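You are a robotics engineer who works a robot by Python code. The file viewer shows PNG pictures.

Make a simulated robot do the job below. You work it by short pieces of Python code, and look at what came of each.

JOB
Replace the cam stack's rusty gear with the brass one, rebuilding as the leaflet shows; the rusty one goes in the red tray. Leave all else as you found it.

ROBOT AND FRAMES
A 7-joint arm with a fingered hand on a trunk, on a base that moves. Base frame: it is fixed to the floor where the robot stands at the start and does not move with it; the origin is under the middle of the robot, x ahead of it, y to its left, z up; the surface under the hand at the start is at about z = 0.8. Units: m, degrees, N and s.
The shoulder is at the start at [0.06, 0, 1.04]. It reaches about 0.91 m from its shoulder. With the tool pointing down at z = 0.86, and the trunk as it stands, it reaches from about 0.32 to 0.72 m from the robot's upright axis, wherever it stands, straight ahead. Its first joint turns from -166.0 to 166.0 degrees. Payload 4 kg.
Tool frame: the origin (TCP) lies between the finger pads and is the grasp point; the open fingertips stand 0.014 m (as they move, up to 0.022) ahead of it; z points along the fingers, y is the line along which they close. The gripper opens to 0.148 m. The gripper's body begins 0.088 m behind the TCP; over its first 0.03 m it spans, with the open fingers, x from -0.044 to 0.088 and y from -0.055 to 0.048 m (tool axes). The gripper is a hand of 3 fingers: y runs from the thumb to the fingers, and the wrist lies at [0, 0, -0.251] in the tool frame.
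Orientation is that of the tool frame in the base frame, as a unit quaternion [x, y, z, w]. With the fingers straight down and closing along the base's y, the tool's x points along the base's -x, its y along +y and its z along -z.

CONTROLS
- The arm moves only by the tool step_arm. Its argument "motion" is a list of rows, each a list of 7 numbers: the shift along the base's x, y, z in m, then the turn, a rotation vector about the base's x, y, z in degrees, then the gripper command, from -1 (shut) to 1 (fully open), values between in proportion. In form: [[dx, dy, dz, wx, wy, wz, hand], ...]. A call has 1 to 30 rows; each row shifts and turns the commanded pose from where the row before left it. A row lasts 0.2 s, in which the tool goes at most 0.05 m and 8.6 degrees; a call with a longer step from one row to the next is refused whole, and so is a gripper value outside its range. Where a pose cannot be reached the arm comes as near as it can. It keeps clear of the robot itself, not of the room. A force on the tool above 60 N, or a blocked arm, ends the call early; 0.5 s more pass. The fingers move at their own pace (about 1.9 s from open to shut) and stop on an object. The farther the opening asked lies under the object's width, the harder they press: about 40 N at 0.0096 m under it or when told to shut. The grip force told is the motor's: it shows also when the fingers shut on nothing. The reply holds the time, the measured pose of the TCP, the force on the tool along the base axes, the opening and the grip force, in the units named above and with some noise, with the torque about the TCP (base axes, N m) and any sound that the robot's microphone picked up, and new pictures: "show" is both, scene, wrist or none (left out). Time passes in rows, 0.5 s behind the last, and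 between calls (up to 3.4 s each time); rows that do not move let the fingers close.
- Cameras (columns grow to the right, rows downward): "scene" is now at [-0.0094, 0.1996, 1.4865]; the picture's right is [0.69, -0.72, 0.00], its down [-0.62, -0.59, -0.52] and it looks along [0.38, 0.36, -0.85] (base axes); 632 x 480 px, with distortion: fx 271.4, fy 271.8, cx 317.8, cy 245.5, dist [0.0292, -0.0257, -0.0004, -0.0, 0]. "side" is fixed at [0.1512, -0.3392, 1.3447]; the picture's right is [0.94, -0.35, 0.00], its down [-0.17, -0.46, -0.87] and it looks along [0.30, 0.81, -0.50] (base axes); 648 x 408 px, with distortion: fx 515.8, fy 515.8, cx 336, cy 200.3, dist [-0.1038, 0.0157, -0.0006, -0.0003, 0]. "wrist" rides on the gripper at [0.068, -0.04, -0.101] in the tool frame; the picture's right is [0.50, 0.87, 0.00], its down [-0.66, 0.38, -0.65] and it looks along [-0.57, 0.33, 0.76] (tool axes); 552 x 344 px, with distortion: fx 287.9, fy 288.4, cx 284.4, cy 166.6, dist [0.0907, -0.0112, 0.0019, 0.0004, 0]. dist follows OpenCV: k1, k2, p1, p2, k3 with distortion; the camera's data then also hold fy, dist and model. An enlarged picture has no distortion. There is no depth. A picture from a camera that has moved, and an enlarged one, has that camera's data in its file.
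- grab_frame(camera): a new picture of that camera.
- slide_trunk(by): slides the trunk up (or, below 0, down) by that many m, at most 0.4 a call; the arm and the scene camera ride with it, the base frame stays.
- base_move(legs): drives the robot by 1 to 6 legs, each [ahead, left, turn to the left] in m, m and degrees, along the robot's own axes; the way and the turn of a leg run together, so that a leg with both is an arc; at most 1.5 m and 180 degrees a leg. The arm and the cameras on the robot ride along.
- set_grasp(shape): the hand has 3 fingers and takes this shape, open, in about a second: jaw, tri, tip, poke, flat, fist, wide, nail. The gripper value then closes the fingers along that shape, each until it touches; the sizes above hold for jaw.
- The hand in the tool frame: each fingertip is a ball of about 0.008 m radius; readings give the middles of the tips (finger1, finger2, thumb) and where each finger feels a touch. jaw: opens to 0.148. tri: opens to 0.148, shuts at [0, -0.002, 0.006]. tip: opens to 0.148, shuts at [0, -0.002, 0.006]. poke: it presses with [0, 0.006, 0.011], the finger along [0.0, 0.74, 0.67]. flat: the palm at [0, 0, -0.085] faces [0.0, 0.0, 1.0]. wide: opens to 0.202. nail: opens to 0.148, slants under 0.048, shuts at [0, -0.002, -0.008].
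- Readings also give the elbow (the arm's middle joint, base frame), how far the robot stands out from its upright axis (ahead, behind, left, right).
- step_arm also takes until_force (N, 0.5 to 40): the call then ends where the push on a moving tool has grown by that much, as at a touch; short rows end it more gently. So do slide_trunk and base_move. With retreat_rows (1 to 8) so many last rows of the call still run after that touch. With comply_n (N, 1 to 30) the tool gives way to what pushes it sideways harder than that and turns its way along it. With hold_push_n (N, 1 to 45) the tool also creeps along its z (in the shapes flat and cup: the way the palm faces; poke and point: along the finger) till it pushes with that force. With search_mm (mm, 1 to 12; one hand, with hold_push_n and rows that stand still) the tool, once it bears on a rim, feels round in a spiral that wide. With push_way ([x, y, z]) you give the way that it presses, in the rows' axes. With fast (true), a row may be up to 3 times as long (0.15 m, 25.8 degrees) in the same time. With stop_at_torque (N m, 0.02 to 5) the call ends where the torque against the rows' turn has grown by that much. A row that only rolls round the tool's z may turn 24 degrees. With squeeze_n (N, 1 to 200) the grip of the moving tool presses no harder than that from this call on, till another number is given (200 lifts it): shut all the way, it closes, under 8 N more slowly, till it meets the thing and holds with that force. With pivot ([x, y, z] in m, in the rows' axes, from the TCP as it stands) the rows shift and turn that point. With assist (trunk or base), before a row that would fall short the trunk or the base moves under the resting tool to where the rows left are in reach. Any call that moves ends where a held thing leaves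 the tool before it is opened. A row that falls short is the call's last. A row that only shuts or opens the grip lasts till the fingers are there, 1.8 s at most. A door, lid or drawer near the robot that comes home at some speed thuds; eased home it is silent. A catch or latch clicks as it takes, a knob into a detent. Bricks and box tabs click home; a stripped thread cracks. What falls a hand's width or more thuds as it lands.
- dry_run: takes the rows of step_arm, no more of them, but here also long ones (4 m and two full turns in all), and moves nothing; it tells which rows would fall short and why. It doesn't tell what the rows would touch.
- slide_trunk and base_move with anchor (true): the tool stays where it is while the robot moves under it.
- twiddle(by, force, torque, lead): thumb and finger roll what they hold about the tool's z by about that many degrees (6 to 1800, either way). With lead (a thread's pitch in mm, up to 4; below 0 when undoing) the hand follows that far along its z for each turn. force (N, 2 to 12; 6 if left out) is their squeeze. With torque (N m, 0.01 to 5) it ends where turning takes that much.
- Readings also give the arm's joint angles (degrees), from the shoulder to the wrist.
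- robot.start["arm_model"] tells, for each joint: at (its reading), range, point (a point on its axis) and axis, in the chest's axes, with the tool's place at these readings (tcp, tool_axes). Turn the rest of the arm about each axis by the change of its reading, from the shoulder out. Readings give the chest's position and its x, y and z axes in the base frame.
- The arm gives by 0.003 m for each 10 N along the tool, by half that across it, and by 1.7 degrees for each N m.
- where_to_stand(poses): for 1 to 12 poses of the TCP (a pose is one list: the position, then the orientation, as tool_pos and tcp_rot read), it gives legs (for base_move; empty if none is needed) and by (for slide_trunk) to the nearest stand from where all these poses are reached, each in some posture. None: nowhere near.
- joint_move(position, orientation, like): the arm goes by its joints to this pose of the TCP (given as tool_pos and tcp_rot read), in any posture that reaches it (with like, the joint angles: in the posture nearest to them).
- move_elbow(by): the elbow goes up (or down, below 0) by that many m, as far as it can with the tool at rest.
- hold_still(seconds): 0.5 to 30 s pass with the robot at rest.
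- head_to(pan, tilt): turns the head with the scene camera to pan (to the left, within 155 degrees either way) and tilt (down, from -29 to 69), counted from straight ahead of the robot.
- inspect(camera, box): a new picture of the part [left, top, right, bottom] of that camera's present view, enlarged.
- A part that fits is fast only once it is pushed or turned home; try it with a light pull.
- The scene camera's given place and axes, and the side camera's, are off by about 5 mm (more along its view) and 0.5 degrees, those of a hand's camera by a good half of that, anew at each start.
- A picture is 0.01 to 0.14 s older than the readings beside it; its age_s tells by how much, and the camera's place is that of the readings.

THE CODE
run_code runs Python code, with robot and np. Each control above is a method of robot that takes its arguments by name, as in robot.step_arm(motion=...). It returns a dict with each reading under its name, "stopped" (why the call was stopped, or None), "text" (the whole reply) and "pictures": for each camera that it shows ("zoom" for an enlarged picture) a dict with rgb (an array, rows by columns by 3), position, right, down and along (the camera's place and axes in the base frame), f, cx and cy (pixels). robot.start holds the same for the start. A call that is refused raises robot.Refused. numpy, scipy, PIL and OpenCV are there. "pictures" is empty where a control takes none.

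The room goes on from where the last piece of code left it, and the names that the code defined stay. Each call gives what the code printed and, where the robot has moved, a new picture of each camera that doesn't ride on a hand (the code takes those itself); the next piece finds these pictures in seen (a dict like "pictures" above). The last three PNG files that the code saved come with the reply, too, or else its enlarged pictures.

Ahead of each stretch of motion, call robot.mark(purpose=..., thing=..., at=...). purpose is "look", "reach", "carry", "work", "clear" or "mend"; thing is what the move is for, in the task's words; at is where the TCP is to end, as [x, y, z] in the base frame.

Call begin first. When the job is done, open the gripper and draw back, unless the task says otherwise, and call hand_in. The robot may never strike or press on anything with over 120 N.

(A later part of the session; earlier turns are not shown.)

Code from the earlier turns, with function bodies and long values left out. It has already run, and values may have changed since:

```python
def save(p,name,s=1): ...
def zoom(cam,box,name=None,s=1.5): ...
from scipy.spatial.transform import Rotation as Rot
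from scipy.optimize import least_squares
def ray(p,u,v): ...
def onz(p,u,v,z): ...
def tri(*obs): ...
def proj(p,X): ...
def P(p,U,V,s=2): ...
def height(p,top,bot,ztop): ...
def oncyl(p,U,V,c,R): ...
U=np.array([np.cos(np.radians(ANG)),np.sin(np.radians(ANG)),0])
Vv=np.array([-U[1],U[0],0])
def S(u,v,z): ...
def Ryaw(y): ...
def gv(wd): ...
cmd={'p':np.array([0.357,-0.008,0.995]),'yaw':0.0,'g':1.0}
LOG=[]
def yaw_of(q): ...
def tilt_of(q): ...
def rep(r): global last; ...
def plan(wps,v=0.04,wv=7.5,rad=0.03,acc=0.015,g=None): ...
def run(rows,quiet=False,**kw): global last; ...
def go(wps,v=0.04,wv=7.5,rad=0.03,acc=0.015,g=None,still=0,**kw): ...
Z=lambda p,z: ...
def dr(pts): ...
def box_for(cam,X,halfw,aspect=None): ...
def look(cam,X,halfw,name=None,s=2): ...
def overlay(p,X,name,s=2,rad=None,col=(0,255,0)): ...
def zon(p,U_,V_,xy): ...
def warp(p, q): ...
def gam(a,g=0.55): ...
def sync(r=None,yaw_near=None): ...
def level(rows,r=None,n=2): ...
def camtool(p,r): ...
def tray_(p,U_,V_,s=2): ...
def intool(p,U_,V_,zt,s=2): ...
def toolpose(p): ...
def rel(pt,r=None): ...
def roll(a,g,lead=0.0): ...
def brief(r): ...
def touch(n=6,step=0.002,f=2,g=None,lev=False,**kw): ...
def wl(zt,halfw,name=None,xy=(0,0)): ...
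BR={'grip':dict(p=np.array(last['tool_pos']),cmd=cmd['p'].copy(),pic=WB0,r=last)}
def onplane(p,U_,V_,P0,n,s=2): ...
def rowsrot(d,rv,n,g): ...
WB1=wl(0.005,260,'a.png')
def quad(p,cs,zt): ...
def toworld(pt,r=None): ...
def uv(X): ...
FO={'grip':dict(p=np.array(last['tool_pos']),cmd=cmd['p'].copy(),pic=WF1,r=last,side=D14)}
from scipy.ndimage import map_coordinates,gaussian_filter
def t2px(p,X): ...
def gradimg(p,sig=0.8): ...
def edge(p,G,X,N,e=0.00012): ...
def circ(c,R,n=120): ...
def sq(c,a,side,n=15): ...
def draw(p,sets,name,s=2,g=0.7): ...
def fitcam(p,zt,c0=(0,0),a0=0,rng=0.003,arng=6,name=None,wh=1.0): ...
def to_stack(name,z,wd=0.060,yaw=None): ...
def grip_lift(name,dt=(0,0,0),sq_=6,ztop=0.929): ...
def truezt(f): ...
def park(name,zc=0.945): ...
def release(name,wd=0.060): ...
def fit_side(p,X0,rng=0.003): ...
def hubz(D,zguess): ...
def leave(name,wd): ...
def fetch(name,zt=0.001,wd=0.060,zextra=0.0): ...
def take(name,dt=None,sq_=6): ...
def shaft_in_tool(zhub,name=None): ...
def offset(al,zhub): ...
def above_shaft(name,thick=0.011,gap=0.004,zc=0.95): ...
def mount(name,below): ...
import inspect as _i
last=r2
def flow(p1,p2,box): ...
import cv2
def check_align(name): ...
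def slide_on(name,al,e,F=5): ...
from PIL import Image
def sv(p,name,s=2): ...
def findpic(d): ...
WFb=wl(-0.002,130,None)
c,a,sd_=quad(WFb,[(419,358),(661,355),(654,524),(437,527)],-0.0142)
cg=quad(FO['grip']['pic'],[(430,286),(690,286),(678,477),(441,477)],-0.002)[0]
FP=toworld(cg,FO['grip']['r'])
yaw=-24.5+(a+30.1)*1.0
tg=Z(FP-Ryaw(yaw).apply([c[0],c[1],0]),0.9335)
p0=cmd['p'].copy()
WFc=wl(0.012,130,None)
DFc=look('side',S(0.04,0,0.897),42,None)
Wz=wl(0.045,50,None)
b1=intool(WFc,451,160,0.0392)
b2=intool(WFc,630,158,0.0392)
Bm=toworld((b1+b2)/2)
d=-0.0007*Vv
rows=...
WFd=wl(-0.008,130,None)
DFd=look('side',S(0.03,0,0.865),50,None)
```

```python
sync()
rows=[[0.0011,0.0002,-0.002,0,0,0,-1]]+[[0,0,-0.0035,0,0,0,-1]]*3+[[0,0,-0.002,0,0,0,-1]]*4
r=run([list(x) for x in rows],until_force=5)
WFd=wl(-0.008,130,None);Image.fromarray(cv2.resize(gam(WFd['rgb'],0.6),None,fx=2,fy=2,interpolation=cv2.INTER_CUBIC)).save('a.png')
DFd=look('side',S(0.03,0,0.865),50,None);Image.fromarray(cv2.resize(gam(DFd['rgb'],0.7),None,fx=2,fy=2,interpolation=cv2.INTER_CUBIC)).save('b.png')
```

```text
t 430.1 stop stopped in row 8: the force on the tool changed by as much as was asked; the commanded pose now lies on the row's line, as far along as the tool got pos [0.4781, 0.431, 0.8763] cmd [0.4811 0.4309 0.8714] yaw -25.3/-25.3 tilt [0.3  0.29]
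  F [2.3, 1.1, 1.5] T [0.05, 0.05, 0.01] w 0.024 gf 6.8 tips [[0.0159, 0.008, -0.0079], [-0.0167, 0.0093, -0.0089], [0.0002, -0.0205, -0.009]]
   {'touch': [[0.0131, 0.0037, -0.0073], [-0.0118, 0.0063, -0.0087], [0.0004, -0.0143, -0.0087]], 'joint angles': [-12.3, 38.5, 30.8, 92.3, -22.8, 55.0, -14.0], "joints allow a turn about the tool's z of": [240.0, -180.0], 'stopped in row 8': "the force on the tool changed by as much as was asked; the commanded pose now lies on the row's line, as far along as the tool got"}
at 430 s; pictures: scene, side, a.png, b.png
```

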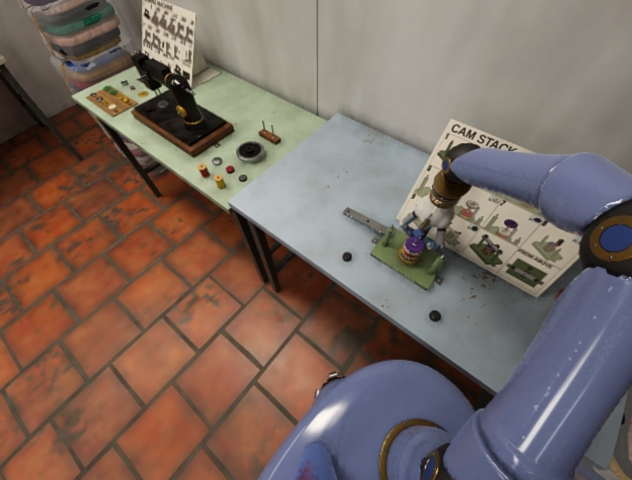

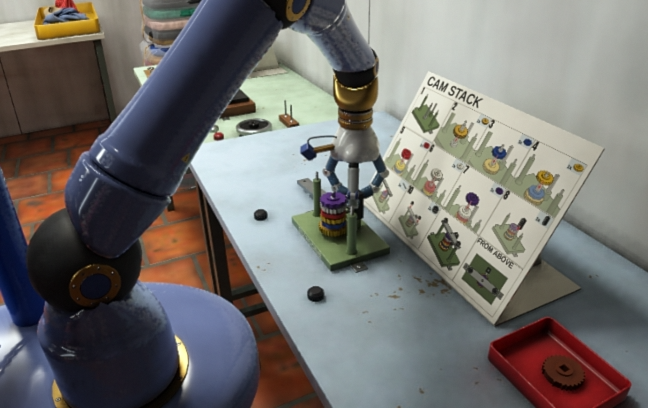

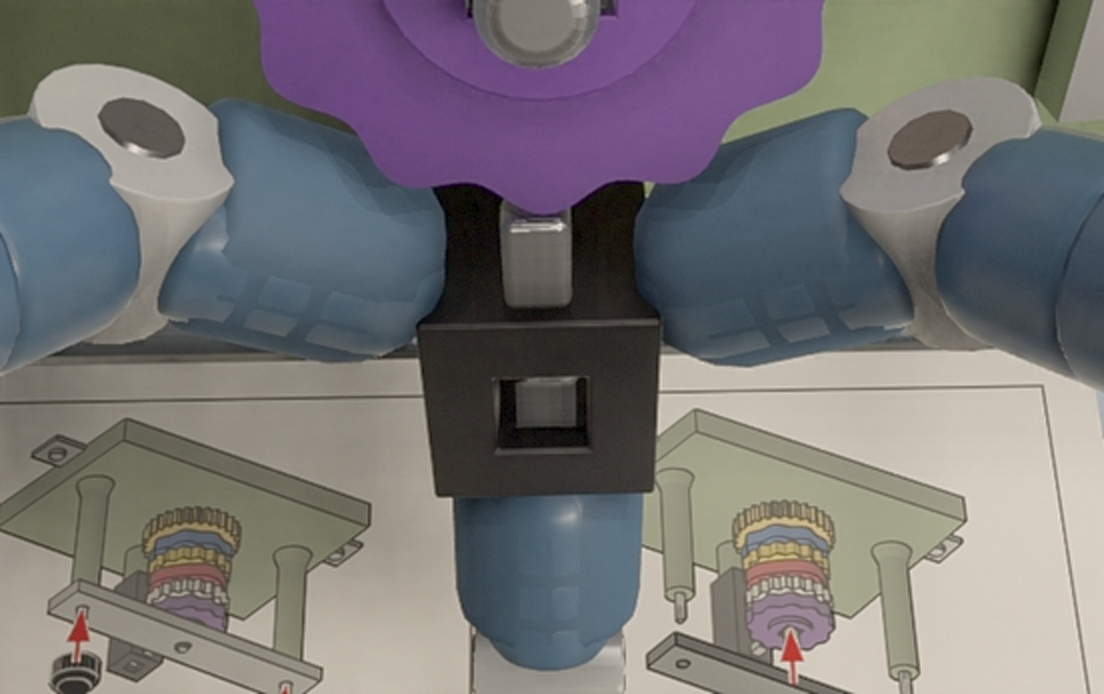

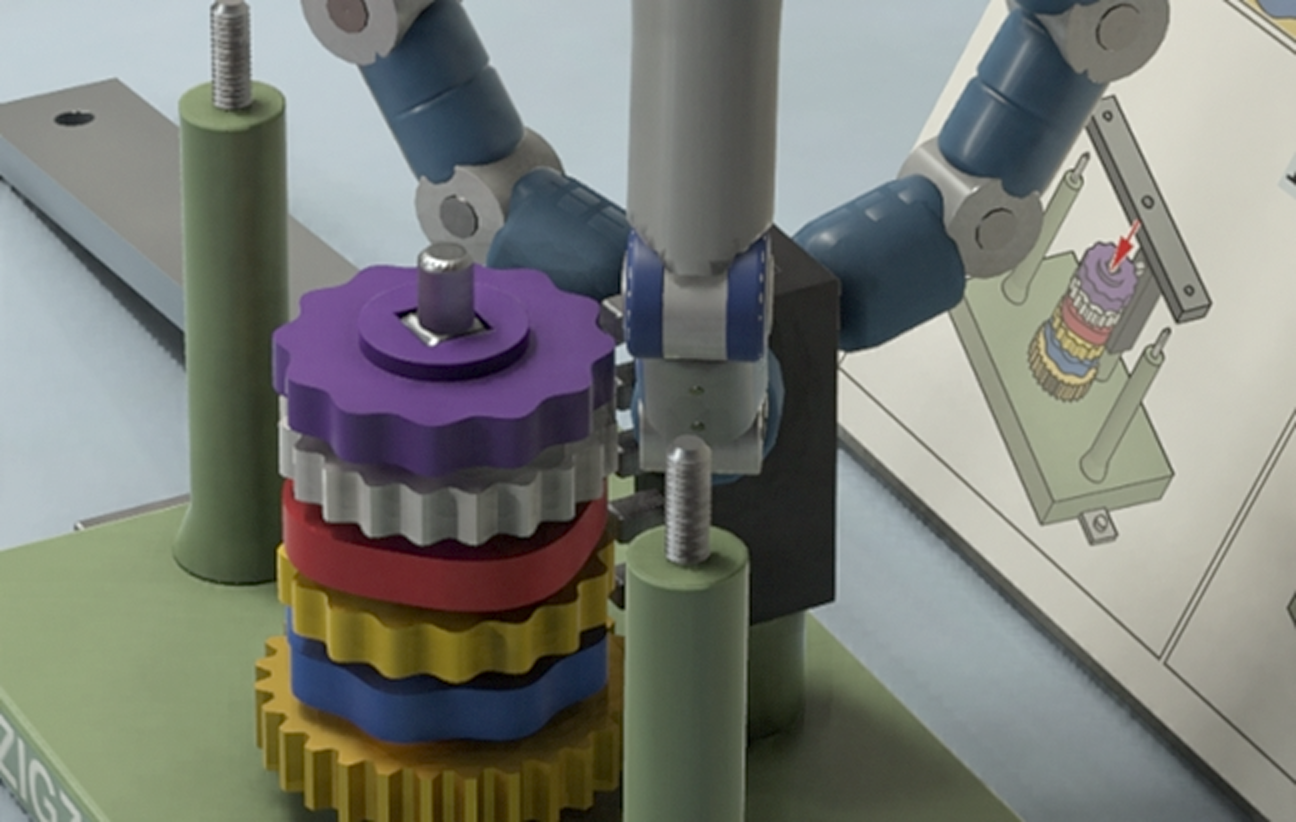

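```python
print(type(BR), BR if not isinstance(BR,dict) else list(BR.keys()))
print(len(LOG),type(LOG[0]))
for r_ in LOG:
    if isinstance(r_,dict) and 185<r_['t']<228:
        print(r_['t'],r_['tool_pos'],'F',r_['wrist_force'],'T',r_['torque'],'w',r_['width'],'gf',r_['gripper_force'],r_['fingertips'],r_.get('touch'))
look('scene',S(0.04,0.155,0.815),50,'a.png')
look('side',S(0.04,0.155,0.815),45,'b.png')
sv(WB1,'c.png')
```

```text
<class 'dict'> ['grip']
100 <class 'dict'>
187.2 [0.3241, 0.55, 0.8199] F [0.1, -0.3, -0.2] T [0.0, -0.01, -0.01] w 0.0222 gf 8.4 [[0.0161, 0.009, 0.0053], [-0.0153, 0.01, 0.0049], [-0.0002, -0.0176, 0.0054]] [[0.011, 0.007, 0.0053], [-0.0108, 0.0077, 0.0053], [0.0011, -0.0131, 0.0062]]
188.6 [0.3248, 0.5497, 0.8145] F [0.5, 0.8, 1.9] T [-0.05, -0.01, 0.01] w 0.0227 gf 7.6 [[0.0163, 0.0101, 0.0064], [-0.0153, 0.01, 0.0049], [-0.0002, -0.0176, 0.0054]] [[0.0112, 0.0075, 0.006], [-0.0112, 0.008, 0.0054], [0.0012, -0.0146, 0.0069]]
195.7 [0.4416, 0.4253, 0.936] F [-0.3, -0.4, 0.2] T [0.01, -0.02, 0.0] w 0.076 gf 1.6 [[0.0372, 0.0217, 0.0055], [-0.0378, 0.0219, 0.0064], [0.0003, -0.0498, 0.0059]] None
197.1 [0.4416, 0.4278, 0.9053] F [0.1, 0.0, -1.1] T [-0.02, 0.02, -0.04] w 0.0627 gf 0.0 [[0.0342, 0.0194, 0.0049], [-0.0352, 0.0201, 0.0061], [-0.0002, -0.04, 0.006]] None
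199.0 [0.4417, 0.4279, 0.9052] F [0.7, -0.2, 0.3] T [0.0, -0.01, 0.03] w 0.0348 gf 15.2 [[0.0087, 0.0111, 0.0023], [-0.0105, 0.0119, 0.0006], [0.0005, -0.0265, 0.0059]] [[0.0083, 0.0062, 0.0017], [-0.0109, 0.0057, 0.0012], [0.0001, -0.0217, 0.0054]]
202.1 [0.4416, 0.4278, 0.9057] F [0.4, 0.0, 0.3] T [0.05, 0.03, 0.01] w 0.0351 gf 2.7 [[0.0146, 0.0134, 0.0041], [-0.0153, 0.0136, 0.0026], [0.0005, -0.0267, 0.005]] [[0.0141, 0.0057, 0.0046], [-0.0151, 0.0064, 0.0047], [-0.0007, -0.0221, 0.006]]
203.6 [0.4432, 0.426, 0.9137] F [-1.9, 0.2, -1.2] T [0.01, 0.01, -0.03] w 0.0349 gf 0.8 [[0.0194, 0.0121, 0.005], [-0.0192, 0.0123, 0.0053], [0.0005, -0.0267, 0.005]] [None, None, [-0.0001, -0.0206, 0.0078]]
205.5 [0.4484, 0.4259, 0.9044] F [-0.8, -0.1, 0.3] T [-0.03, -0.02, 0.0] w 0.067 gf 0.1 [[0.0361, 0.0213, 0.0061], [-0.0363, 0.0209, 0.0057], [-0.0004, -0.0422, 0.0058]] None
208.4 [0.4482, 0.4258, 0.9025] F [1.1, -2.3, -0.1] T [-0.06, -0.07, -0.07] w 0.0324 gf 14.4 [[0.0023, 0.0065, 0.001], [-0.0105, 0.0093, 0.0044], [-0.0008, -0.0317, 0.0051]] [[0.0018, 0.0023, 0.0025], [-0.0113, 0.0052, 0.0128], [-0.0002, -0.0264, 0.0052]]
209.6 [0.448, 0.4254, 0.9115] F [0.3, 0.3, -1.6] T [0.01, 0.0, -0.03] w 0.0315 gf 14.4 [[0.0033, 0.0063, 0.002], [-0.0077, 0.0057, 0.0047], [-0.0008, -0.0317, 0.0051]] [[0.0008, 0.0034, 0.0041], [-0.0048, 0.0038, 0.002], [-0.0002, -0.0272, 0.0059]]
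210.7 [0.4485, 0.4266, 0.9145] F [-0.3, -0.1, -0.9] T [0.0, 0.01, -0.03] w 0.0315 gf 14.4 [[0.0033, 0.0063, 0.002], [-0.0077, 0.0057, 0.0047], [-0.0008, -0.0317, 0.0051]] [None, [-0.0048, 0.0028, 0.0027], [0.0005, -0.0272, 0.0052]]
212.4 [0.4485, 0.4261, 0.9384] F [0.6, 0.1, -1.3] T [0.03, -0.03, 0.05] w 0.0315 gf 14.8 [[0.0033, 0.0063, 0.002], [-0.0081, 0.0071, 0.0038], [-0.0008, -0.0317, 0.0051]] [None, [-0.0054, 0.0029, 0.0024], [0.0003, -0.0264, 0.0062]]
215.0 [0.4727, 0.5831, 0.8418] F [0.0, 0.1, -0.9] T [-0.02, 0.01, -0.01] w 0.0315 gf 13.6 [[0.0033, 0.0063, 0.002], [-0.0081, 0.0071, 0.0038], [-0.0008, -0.0317, 0.0051]] [None, [-0.0051, 0.0039, 0.0025], [-0.0002, -0.0265, 0.0061]]
216.8 [0.4715, 0.5842, 0.8214] F [0.0, -0.2, -1.4] T [0.07, -0.03, -0.03] w 0.0315 gf 13.9 [[0.0033, 0.0063, 0.002], [-0.0087, 0.0064, 0.004], [-0.0008, -0.0317, 0.0051]] [None, [-0.0051, 0.0022, 0.0024], [0.0005, -0.0262, 0.0055]]
218.9 [0.4729, 0.5835, 0.8192] F [-0.1, 0.7, 0.5] T [-0.03, 0.01, 0.01] w 0.0614 gf 0.0 [[0.0334, 0.0187, 0.0063], [-0.0334, 0.0203, 0.0065], [-0.0009, -0.0391, 0.0062]] None
222.0 [0.4776, 0.429, 0.9266] F [-0.5, -0.2, -0.4] T [0.03, -0.01, -0.01] w 0.0396 gf 0.1 [[0.0238, 0.0138, 0.0059], [-0.0242, 0.014, 0.0062], [-0.0008, -0.0276, 0.007]] None
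223.4 [0.4774, 0.4298, 0.89] F [-0.4, -0.5, 0.2] T [0.03, -0.01, 0.0] w 0.038 gf 0.0 [[0.0231, 0.012, 0.0057], [-0.0235, 0.0137, 0.0054], [-0.0003, -0.0272, 0.0065]] None
225.3 [0.4779, 0.4299, 0.8898] F [1.8, -0.1, -0.3] T [0.04, -0.03, -0.02] w 0.0234 gf 7.0 [[0.0174, 0.0101, 0.0067], [-0.0172, 0.0102, 0.0052], [-0.0002, -0.019, 0.0054]] [[0.0127, 0.0056, 0.0059], [-0.0121, 0.0068, 0.0066], [0.0018, -0.0135, 0.0053]]
at 430 s; pictures: a.png, b.png, c.png
```

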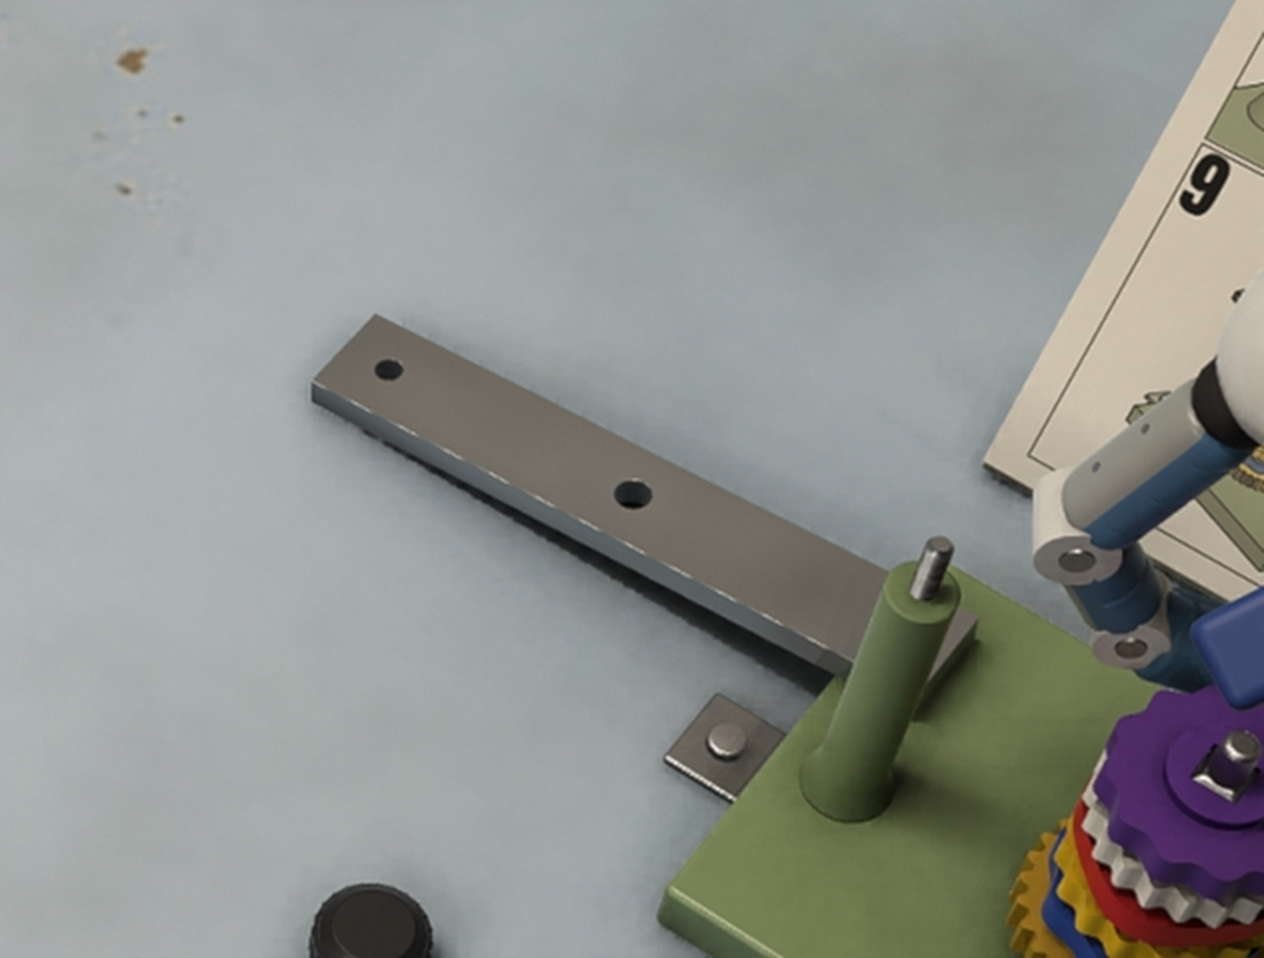

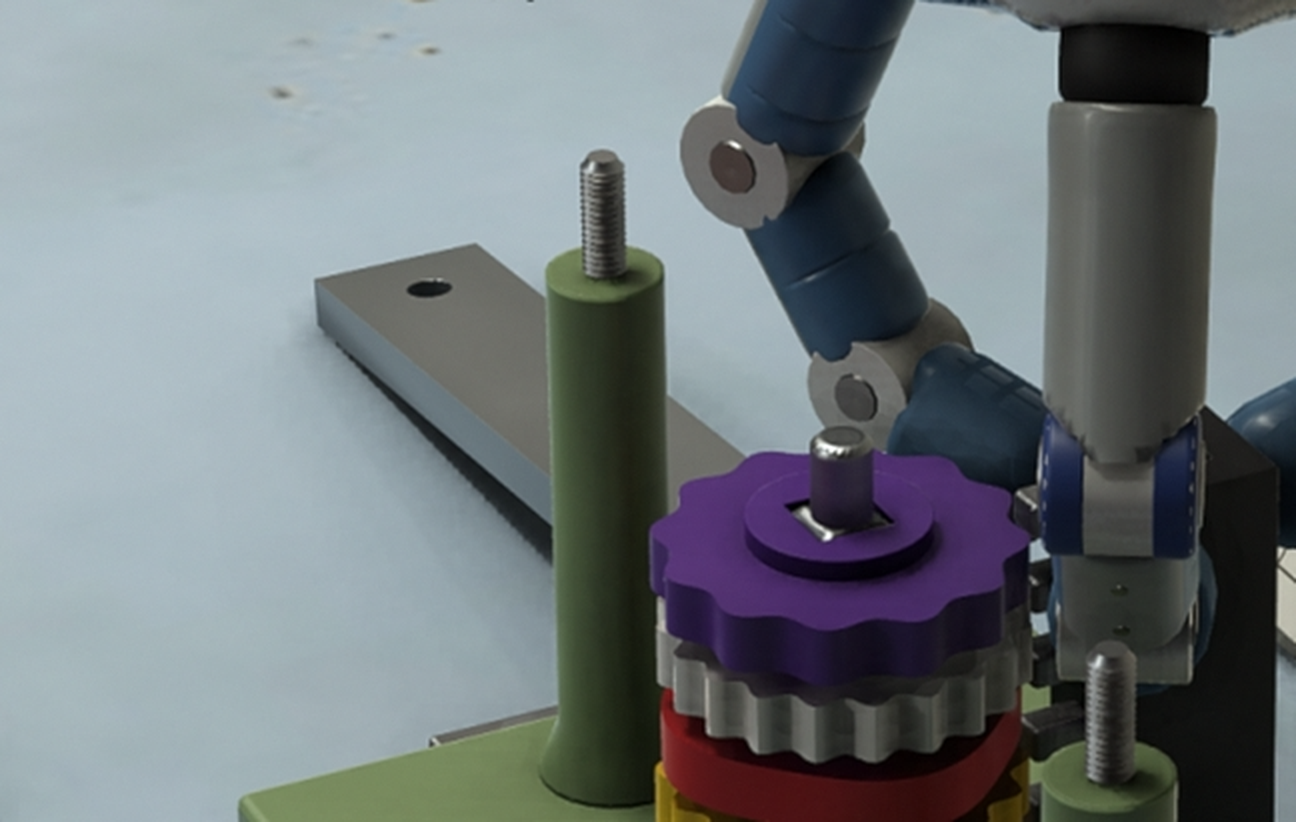

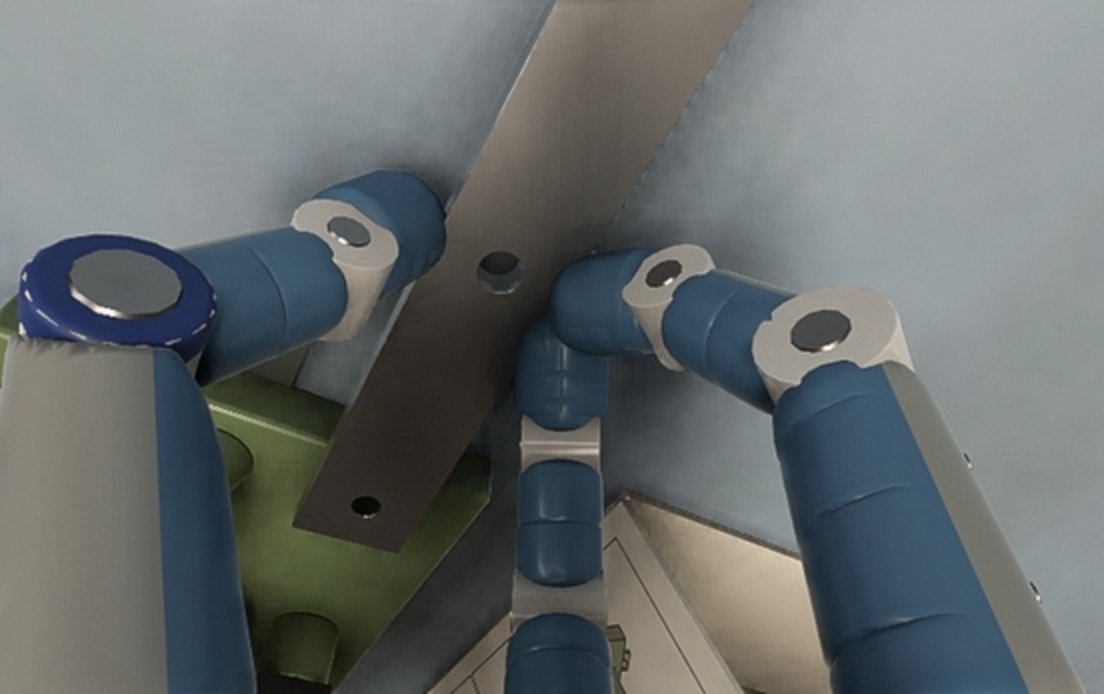

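```python
BL,BW,BT,BH=0.172,0.028,0.008,0.0718
def bmodel(n=40):
    """edge points of the bridge's top face in its own frame: x along it, y across, z up, origin = middle of the top"""
    X=[];N=[];K=[]
    for s_ in (1,-1):
        for t in np.linspace(-0.48,0.48,n): X.append([t*BL,s_*BW/2,0]);N.append([0,s_,0]);K.append(0)
        for t in np.linspace(-0.42,0.42,n//3): X.append([s_*BL/2,t*BW,0]);N.append([s_,0,0]);K.append(1)
    for x0,rr in ((-BH,0.00365),(0,0.00455),(BH,0.00365)):
        for t in np.linspace(0,2*np.pi,n//2,endpoint=False): X.append([x0+rr*np.cos(t),rr*np.sin(t),0]);N.append([np.cos(t),np.sin(t),0]);K.append(2)
    return np.array(X),np.array(N,float),np.array(K)
RB0=Rot.from_matrix(np.stack([Vv,-U,[0,0,1.]],1))   # seated: x along +v
def bpose(q): return np.array(q[:3]),Rot.from_rotvec(np.radians(q[3]*U+q[4]*Vv+q[5]*np.array([0,0,1.])))*RB0
def bfit_pts(obs,q0):
    """obs: list of (pic,(U,V) in 2x pixels,point in the bridge's frame,offset of that camera's frame)"""
    def res(q):
        t,Rb=bpose(q);return np.concatenate([proj(p,t+Rb.apply(b)+off)[0]-(np.array(px)+0.5)/2+0.5 for p,px,b,off in obs])
    o=least_squares(res,q0,x_scale=[1e-3]*3+[1]*3);return o.x,o.fun
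DS=look('scene',S(0.04,0.155,0.815),50,None);DD=look('side',S(0.04,0.155,0.815),45,None)
z3=np.zeros(3)
obs=[(DS,(388,369),[BH,0,0],z3),(DS,(633,494),[0,0,0],z3),(DS,(312,381),[BL/2,BW/2,0],z3),(DS,(376,315),[BL/2,-BW/2,0],z3),(DS,(977,620),[-BL/2,-BW/2,0],z3)]
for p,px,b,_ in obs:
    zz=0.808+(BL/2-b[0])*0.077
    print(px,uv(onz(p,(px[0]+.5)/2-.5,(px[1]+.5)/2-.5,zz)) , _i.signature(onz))
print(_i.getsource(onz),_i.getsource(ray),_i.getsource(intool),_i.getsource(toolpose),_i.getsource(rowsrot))
```

```text
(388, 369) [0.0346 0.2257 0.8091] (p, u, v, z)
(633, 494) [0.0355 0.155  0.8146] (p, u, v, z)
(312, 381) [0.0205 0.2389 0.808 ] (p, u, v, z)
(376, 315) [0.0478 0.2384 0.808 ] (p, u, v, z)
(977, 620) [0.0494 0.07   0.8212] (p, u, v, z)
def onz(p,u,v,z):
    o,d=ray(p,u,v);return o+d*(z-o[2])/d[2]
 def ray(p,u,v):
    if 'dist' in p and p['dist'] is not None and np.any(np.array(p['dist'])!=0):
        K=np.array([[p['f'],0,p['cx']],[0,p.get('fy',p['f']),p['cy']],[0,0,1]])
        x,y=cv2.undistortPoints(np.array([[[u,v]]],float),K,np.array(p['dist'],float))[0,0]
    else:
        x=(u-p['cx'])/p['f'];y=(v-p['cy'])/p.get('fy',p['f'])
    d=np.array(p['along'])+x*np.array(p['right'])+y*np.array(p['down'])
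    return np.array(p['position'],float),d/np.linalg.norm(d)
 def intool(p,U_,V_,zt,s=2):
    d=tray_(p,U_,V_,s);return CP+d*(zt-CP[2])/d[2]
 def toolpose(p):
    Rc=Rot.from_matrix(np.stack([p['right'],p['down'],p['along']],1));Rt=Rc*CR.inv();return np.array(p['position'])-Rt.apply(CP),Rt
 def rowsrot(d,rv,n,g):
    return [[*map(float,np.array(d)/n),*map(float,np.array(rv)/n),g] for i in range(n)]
at 430 s; pictures: 625_zoom.png, 627_zoom.png
```

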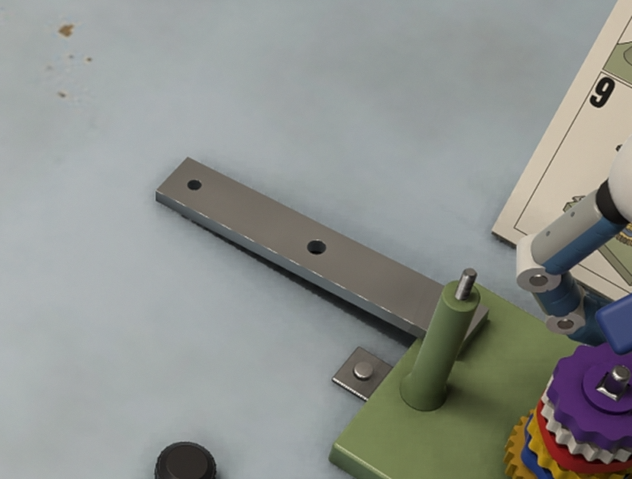

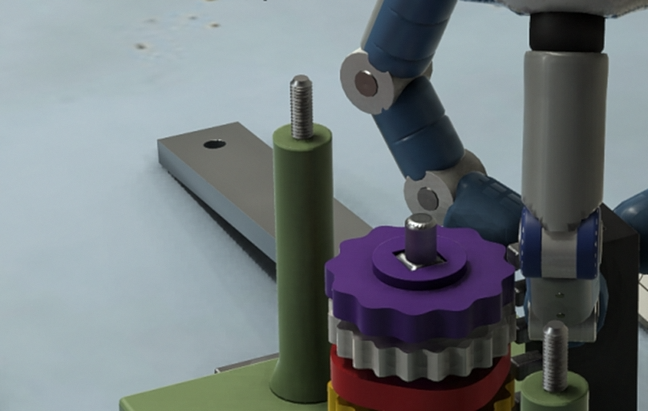

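```python
def setrot(rows,Rend,i0=0,i1=None,Rs=None):
    """spread the turn from the present orientation to Rend over rows i0..i1 (smooth)"""
    Rs=Rs or Rot.from_quat(last['tcp_rot']);rv=np.degrees((Rend*Rs.inv()).as_rotvec());i1=len(rows) if i1 is None else i1;n=i1-i0
    w_=np.minimum(1,np.minimum(np.arange(n)+0.7,np.arange(n)[::-1]+0.7)/1.5);w_/=w_.sum()
    assert np.linalg.norm(rv)*w_.max()<8.5,(rv,n)
    for i,row in enumerate(rows): row[3:6]=[*map(float,rv*w_[i-i0])] if i0<=i<i1 else [0.,0.,0.]
    return rows
leave('follower',0.033)
p0=cmd['p'].copy();tg=S(0.047,0.155,0.828)
robot.mark(purpose='reach',thing='bridge',at=[float(tg[0]),float(tg[1]),0.804])
g0=cmd['g']
RH=Rot.from_rotvec(np.radians(-4.4*U))*Ryaw(-83.7)
rows=plan([(Z(p0,0.935),None,g0),(Z(tg,0.925),None,gv(0.05)),(tg,None,gv(0.05))],v=0.028,rad=0.03,acc=0.010);print(len(rows))
rows=setrot(rows,RH,3,len(rows)-1)
r=run(rows);sync()
print(np.degrees((RH*Rot.from_quat(r['tcp_rot']).inv()).as_rotvec()))
WB=robot.inspect(camera='wrist',box=[100,0,452,344])['pictures']['zoom'];sv(WB,'a.png')
look('scene',S(0.04,0.155,0.825),50,'b.png')
```

```text
13
t 434.5 stop None pos [0.4675, 0.5843, 0.8271] cmd [0.4667 0.5835 0.828 ] yaw -83.6/-83.7 tilt [ 0.18 -4.61]
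  F [-0.9, -0.4, -0.2] T [-0.01, -0.01, -0.01] w 0.0498 gf 0.1 tips [[0.0281, 0.0154, -0.007], [-0.0289, 0.0162, -0.0067], [-0.0001, -0.0335, -0.0073]]
   {'joint angles': [-41.0, 58.5, 15.1, 58.6, -17.1, 68.2, 50.0], "joints allow a turn about the tool's z of": [140.0, -240.0]}
[ 0.2395 -0.2725 -0.0978]
at 434 s; pictures: scene, side, a.png, b.png
```

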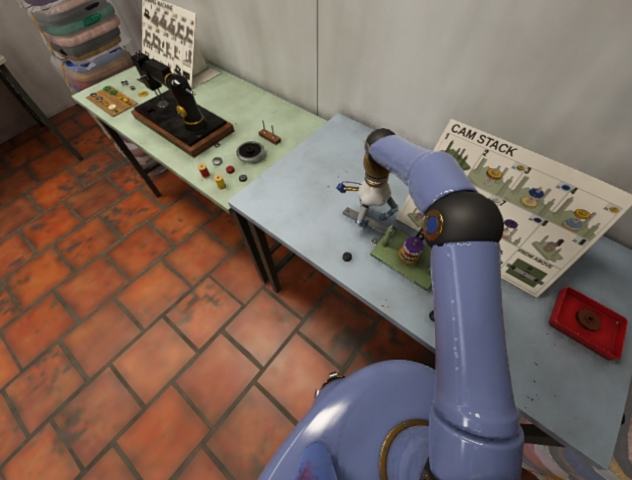

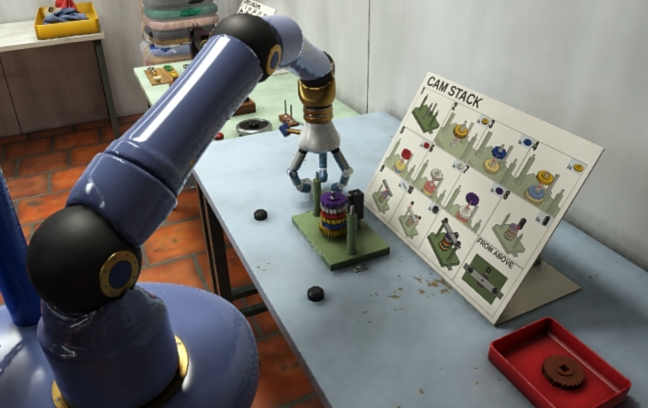

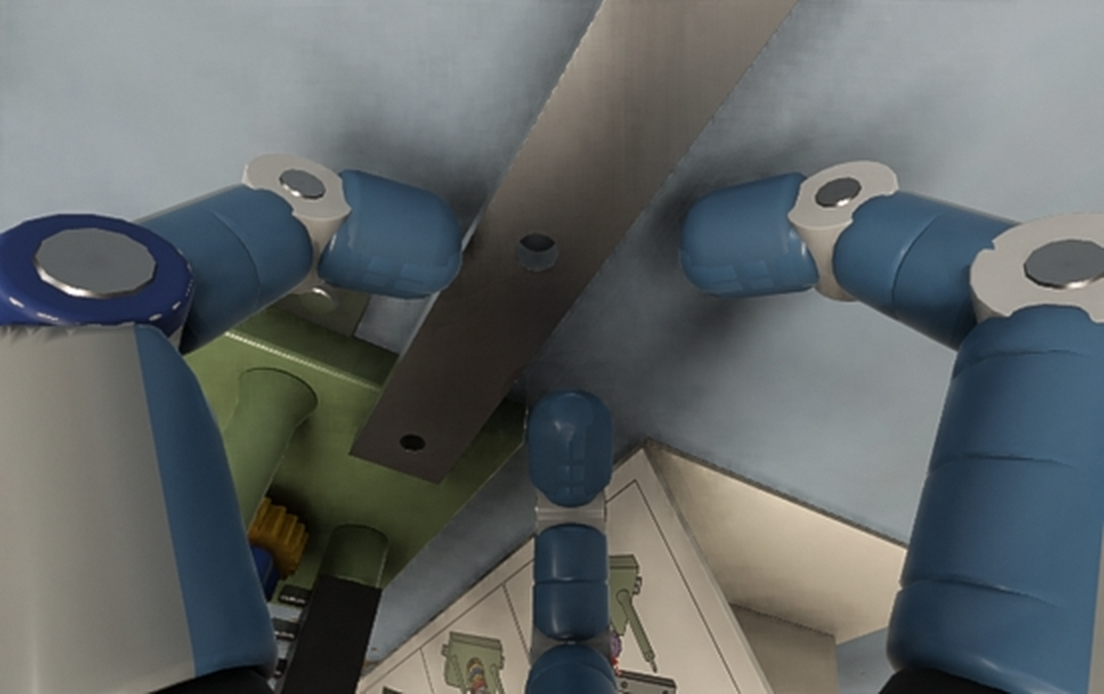

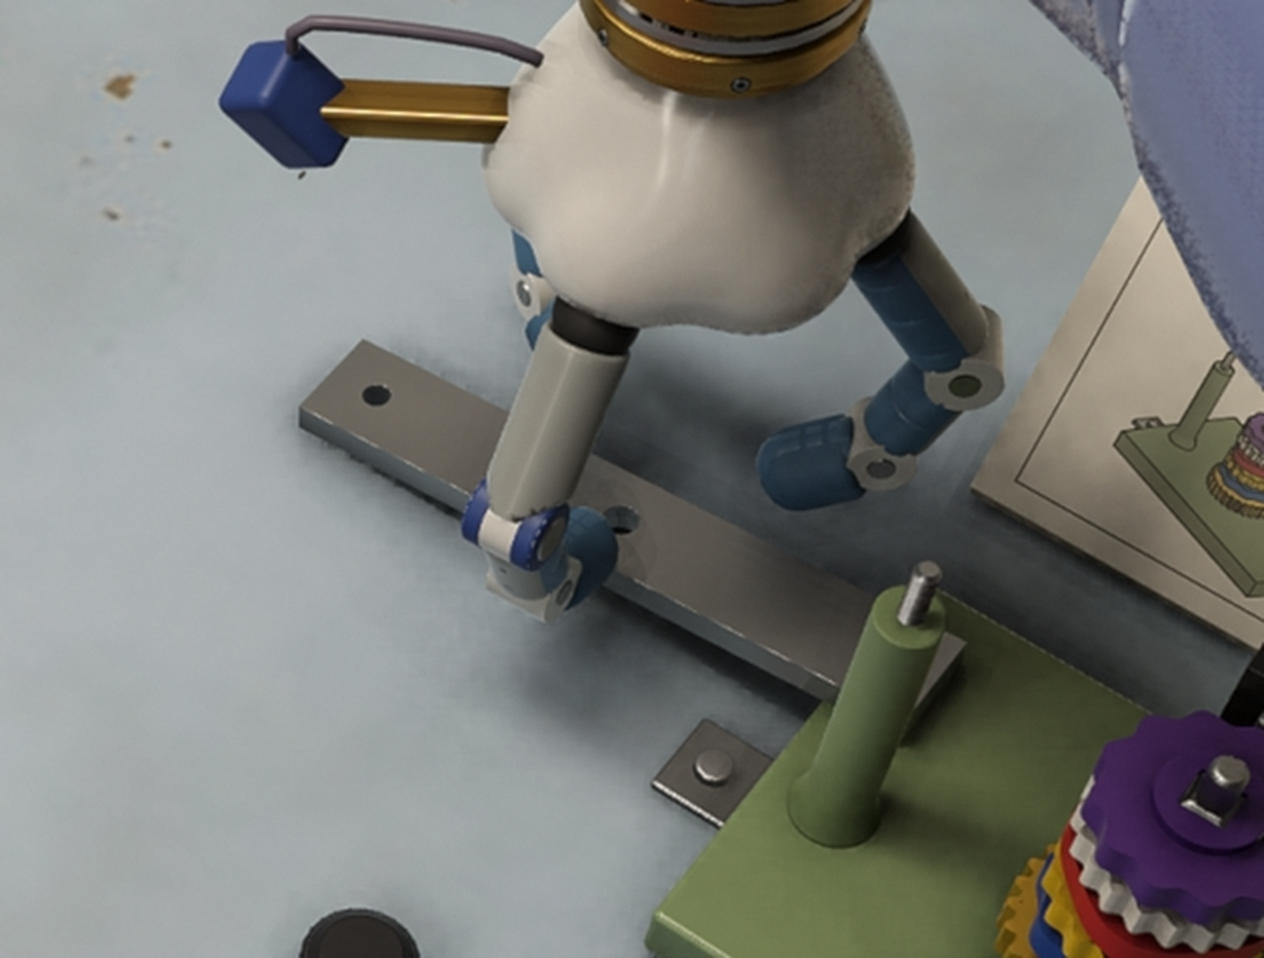

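```python
RBT=Rot.from_matrix(np.diag([1.,-1,-1]))
MX,MN,MK=bmodel(60)
def btool(q): return np.array(q[:3])/1e3,Rot.from_rotvec(np.radians(q[3:6]))*RBT
def bpts(p,obs,q0):
    def res(q):
        t,Rb=btool(q);return np.concatenate([t2px(p,t+Rb.apply(b))[0]-((np.array(px)+0.5)/2-0.5) for px,b in obs])
    o=least_squares(res,q0);return o.x,o.fun
def bedges(pics,q,name=None,it=(6,4,2.5,1.5,1.5),thr=0.25):
    """refine by searching along the edge normals in tool-frame pictures"""
    Gs=[gradimg(p,0.7) for p in pics];q=np.array(q,float)
    for w_ in it:
        t,Rb=btool(q);X=t+Rb.apply(MX);Nn=Rb.apply(MN);M=[]
        for p,G in zip(pics,Gs):
            a=t2px(p,X);b=t2px(p,X+Rb.apply(np.cross(MN,[0,0,1]))*1e-4);tg_=b-a;tg_/=np.linalg.norm(tg_,axis=1)[:,None];n_=np.stack([tg_[:,1],-tg_[:,0]],1)
            H,W_=p['rgb'].shape[:2];ok=(a[:,0]>6)&(a[:,0]<W_-6)&(a[:,1]>6)&(a[:,1]<H-6)
            ds=np.arange(-w_,w_+.01,0.125);P_=a[:,None]+ds[None,:,None]*n_[:,None]
            sm=lambda g,Q: map_coordinates(g,[Q[...,1],Q[...,0]],order=1,mode='nearest')
            E=np.sqrt(sum((sm(g,P_+0.6*n_[:,None])-sm(g,P_-0.6*n_[:,None]))**2 for g in G))
            k=E.argmax(1);ok&=(E.max(1)>thr)&(k>0)&(k<len(ds)-1)
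            M.append((p,np.where(ok)[0],P_[np.arange(len(a)),k][ok],n_[ok]))
        def res(q_):
            t,Rb=btool(q_);return np.concatenate([((t2px(p,t+Rb.apply(MX[i]))-m)*n_).sum(1) for p,i,m,n_ in M])
        o=least_squares(res,q,loss='cauchy',f_scale=0.4);q=o.x
    cov=np.linalg.inv(o.jac.T@o.jac)*0.3**2
    if name:
        t,Rb=btool(q);draw(pics[0],[t+Rb.apply(MX[::2])],name)
    return q,np.sqrt(np.diag(cov)),len(o.fun),np.median(np.abs(o.fun))
obs=[((537,252),[0,0,0]),((412,442),[-BH,0,0]),((349,454),[-BL/2,BW/2,0]),((441,484),[-BL/2,-BW/2,0])]
q,res_=bpts(WB,obs,[0,-8,12,0,0,0]);print(q,res_)
def bpics():
    return [robot.inspect(camera='wrist',box=b)['pictures']['zoom'] for b in ([150,20,430,280],[220,0,440,137],[170,160,330,260])]
PB=bpics()
print(bedges(PB,[0,-8,12,0,0,0] if abs(q[3])>8 else q,'a.png'))
print(bedges(PB,[q[0],q[1],q[2],0,0,q[5]],'b.png',it=(10,6,4,2.5,1.5,1.5)))
```

```text
[  3.5043 -10.3158   5.5648  -0.1481  -0.0517   0.4131] [-0.0958  0.0066  0.65    0.0867 -0.3624 -0.0949 -0.1809 -0.0026]
(array([ 1.1402, -9.2389,  9.3737, -0.0477, -1.656 ,  0.952 ]), array([0.0574, 0.0221, 0.0901, 0.1275, 0.0405, 0.0127]), 329, np.float64(0.2542076247477079))
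(array([ 1.1467, -9.2429,  9.3522, -0.0082, -1.6438,  0.9512]), array([0.0559, 0.0214, 0.0871, 0.125 , 0.039 , 0.0123]), 329, np.float64(0.2516706823518782))
at 434 s; pictures: a.png, b.png
```

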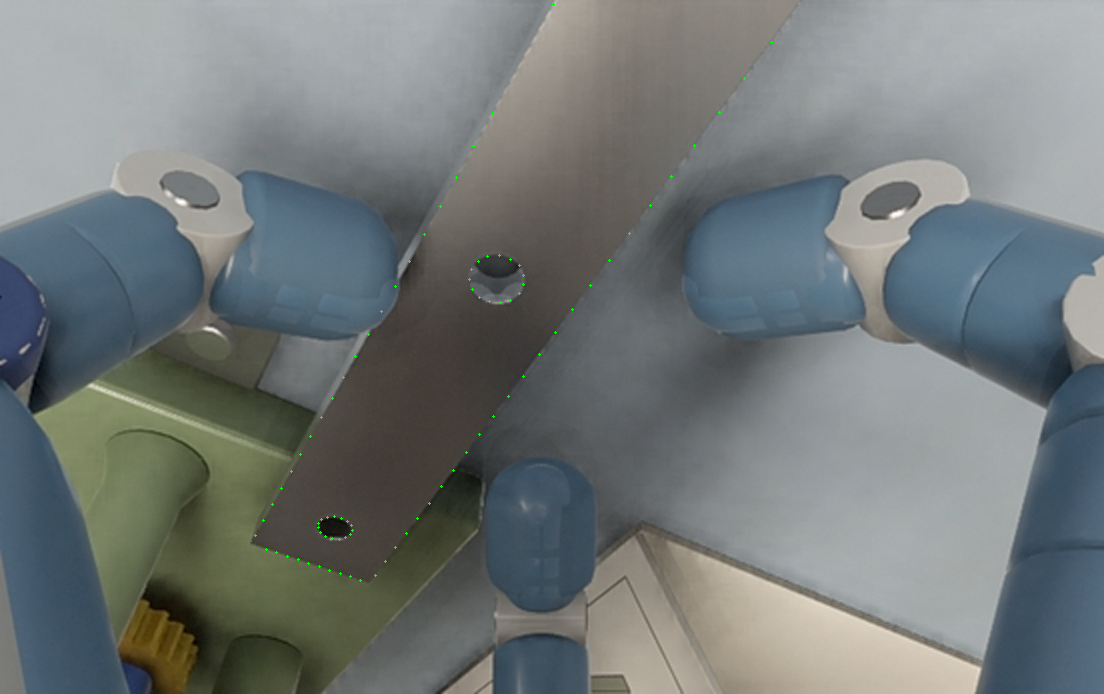

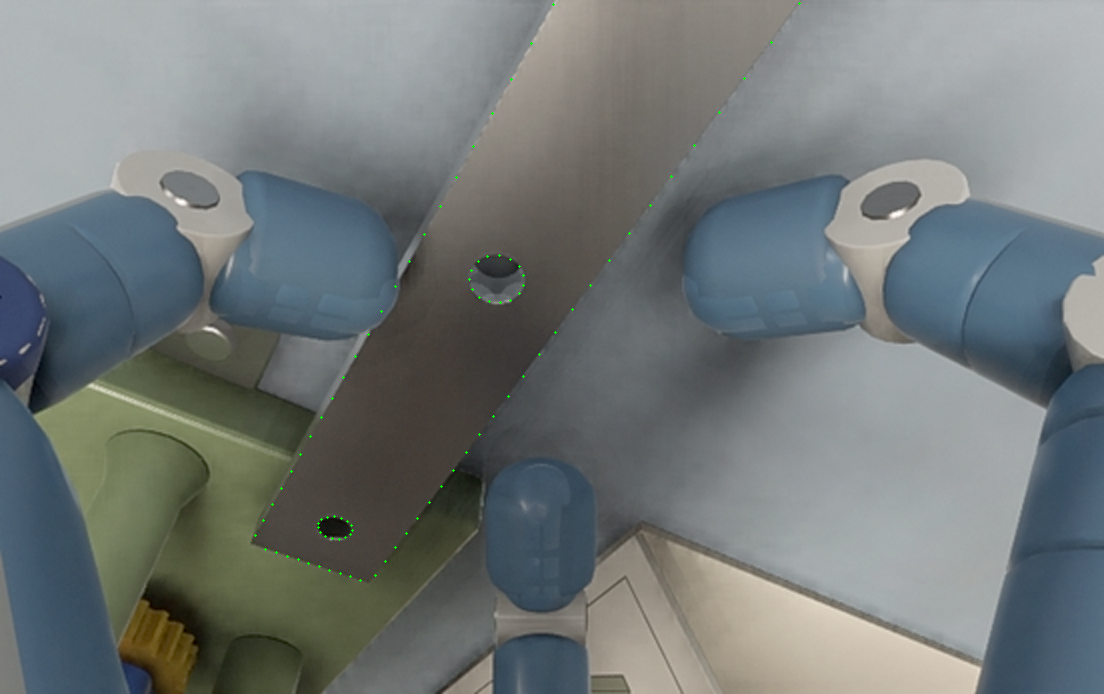

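```python
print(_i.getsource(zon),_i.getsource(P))
h2=lambda px:((px[0]+.5)/2-.5,(px[1]+.5)/2-.5)
def vheight(p,bot,top,z0):
    B=onz(p,*h2(bot),z0);o,d=ray(p,*h2(top));t=((B-o)[:2]@d[:2])/(d[:2]@d[:2]);return B,(o+t*d)[2]-z0
print('bridge end',vheight(DD,(319,323),(315,281),0.796))
Dp=look('side',S(-0.05,-0.08,0.806),20,'a.png')
Dq_=look('scene',S(0.035,0.10,0.815),18,'b.png')
We=robot.inspect(camera='wrist',box=[170,160,330,260])['pictures']['zoom'];draw(We,[btool(bedges(PB,[1.1,-9.2,9.4,0,-1.6,0.95],it=(1.5,))[0])[0]+btool([1.14,-9.24,9.37,0,-1.65,0.95])[1].apply(MX)],'c.png')
```

```text
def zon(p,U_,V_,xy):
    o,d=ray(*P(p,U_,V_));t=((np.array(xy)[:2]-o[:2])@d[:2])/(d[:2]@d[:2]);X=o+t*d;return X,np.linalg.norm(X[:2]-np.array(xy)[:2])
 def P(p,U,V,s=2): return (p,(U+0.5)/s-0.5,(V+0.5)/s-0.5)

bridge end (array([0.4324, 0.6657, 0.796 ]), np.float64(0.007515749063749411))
at 434 s; pictures: a.png, b.png, c.png
```

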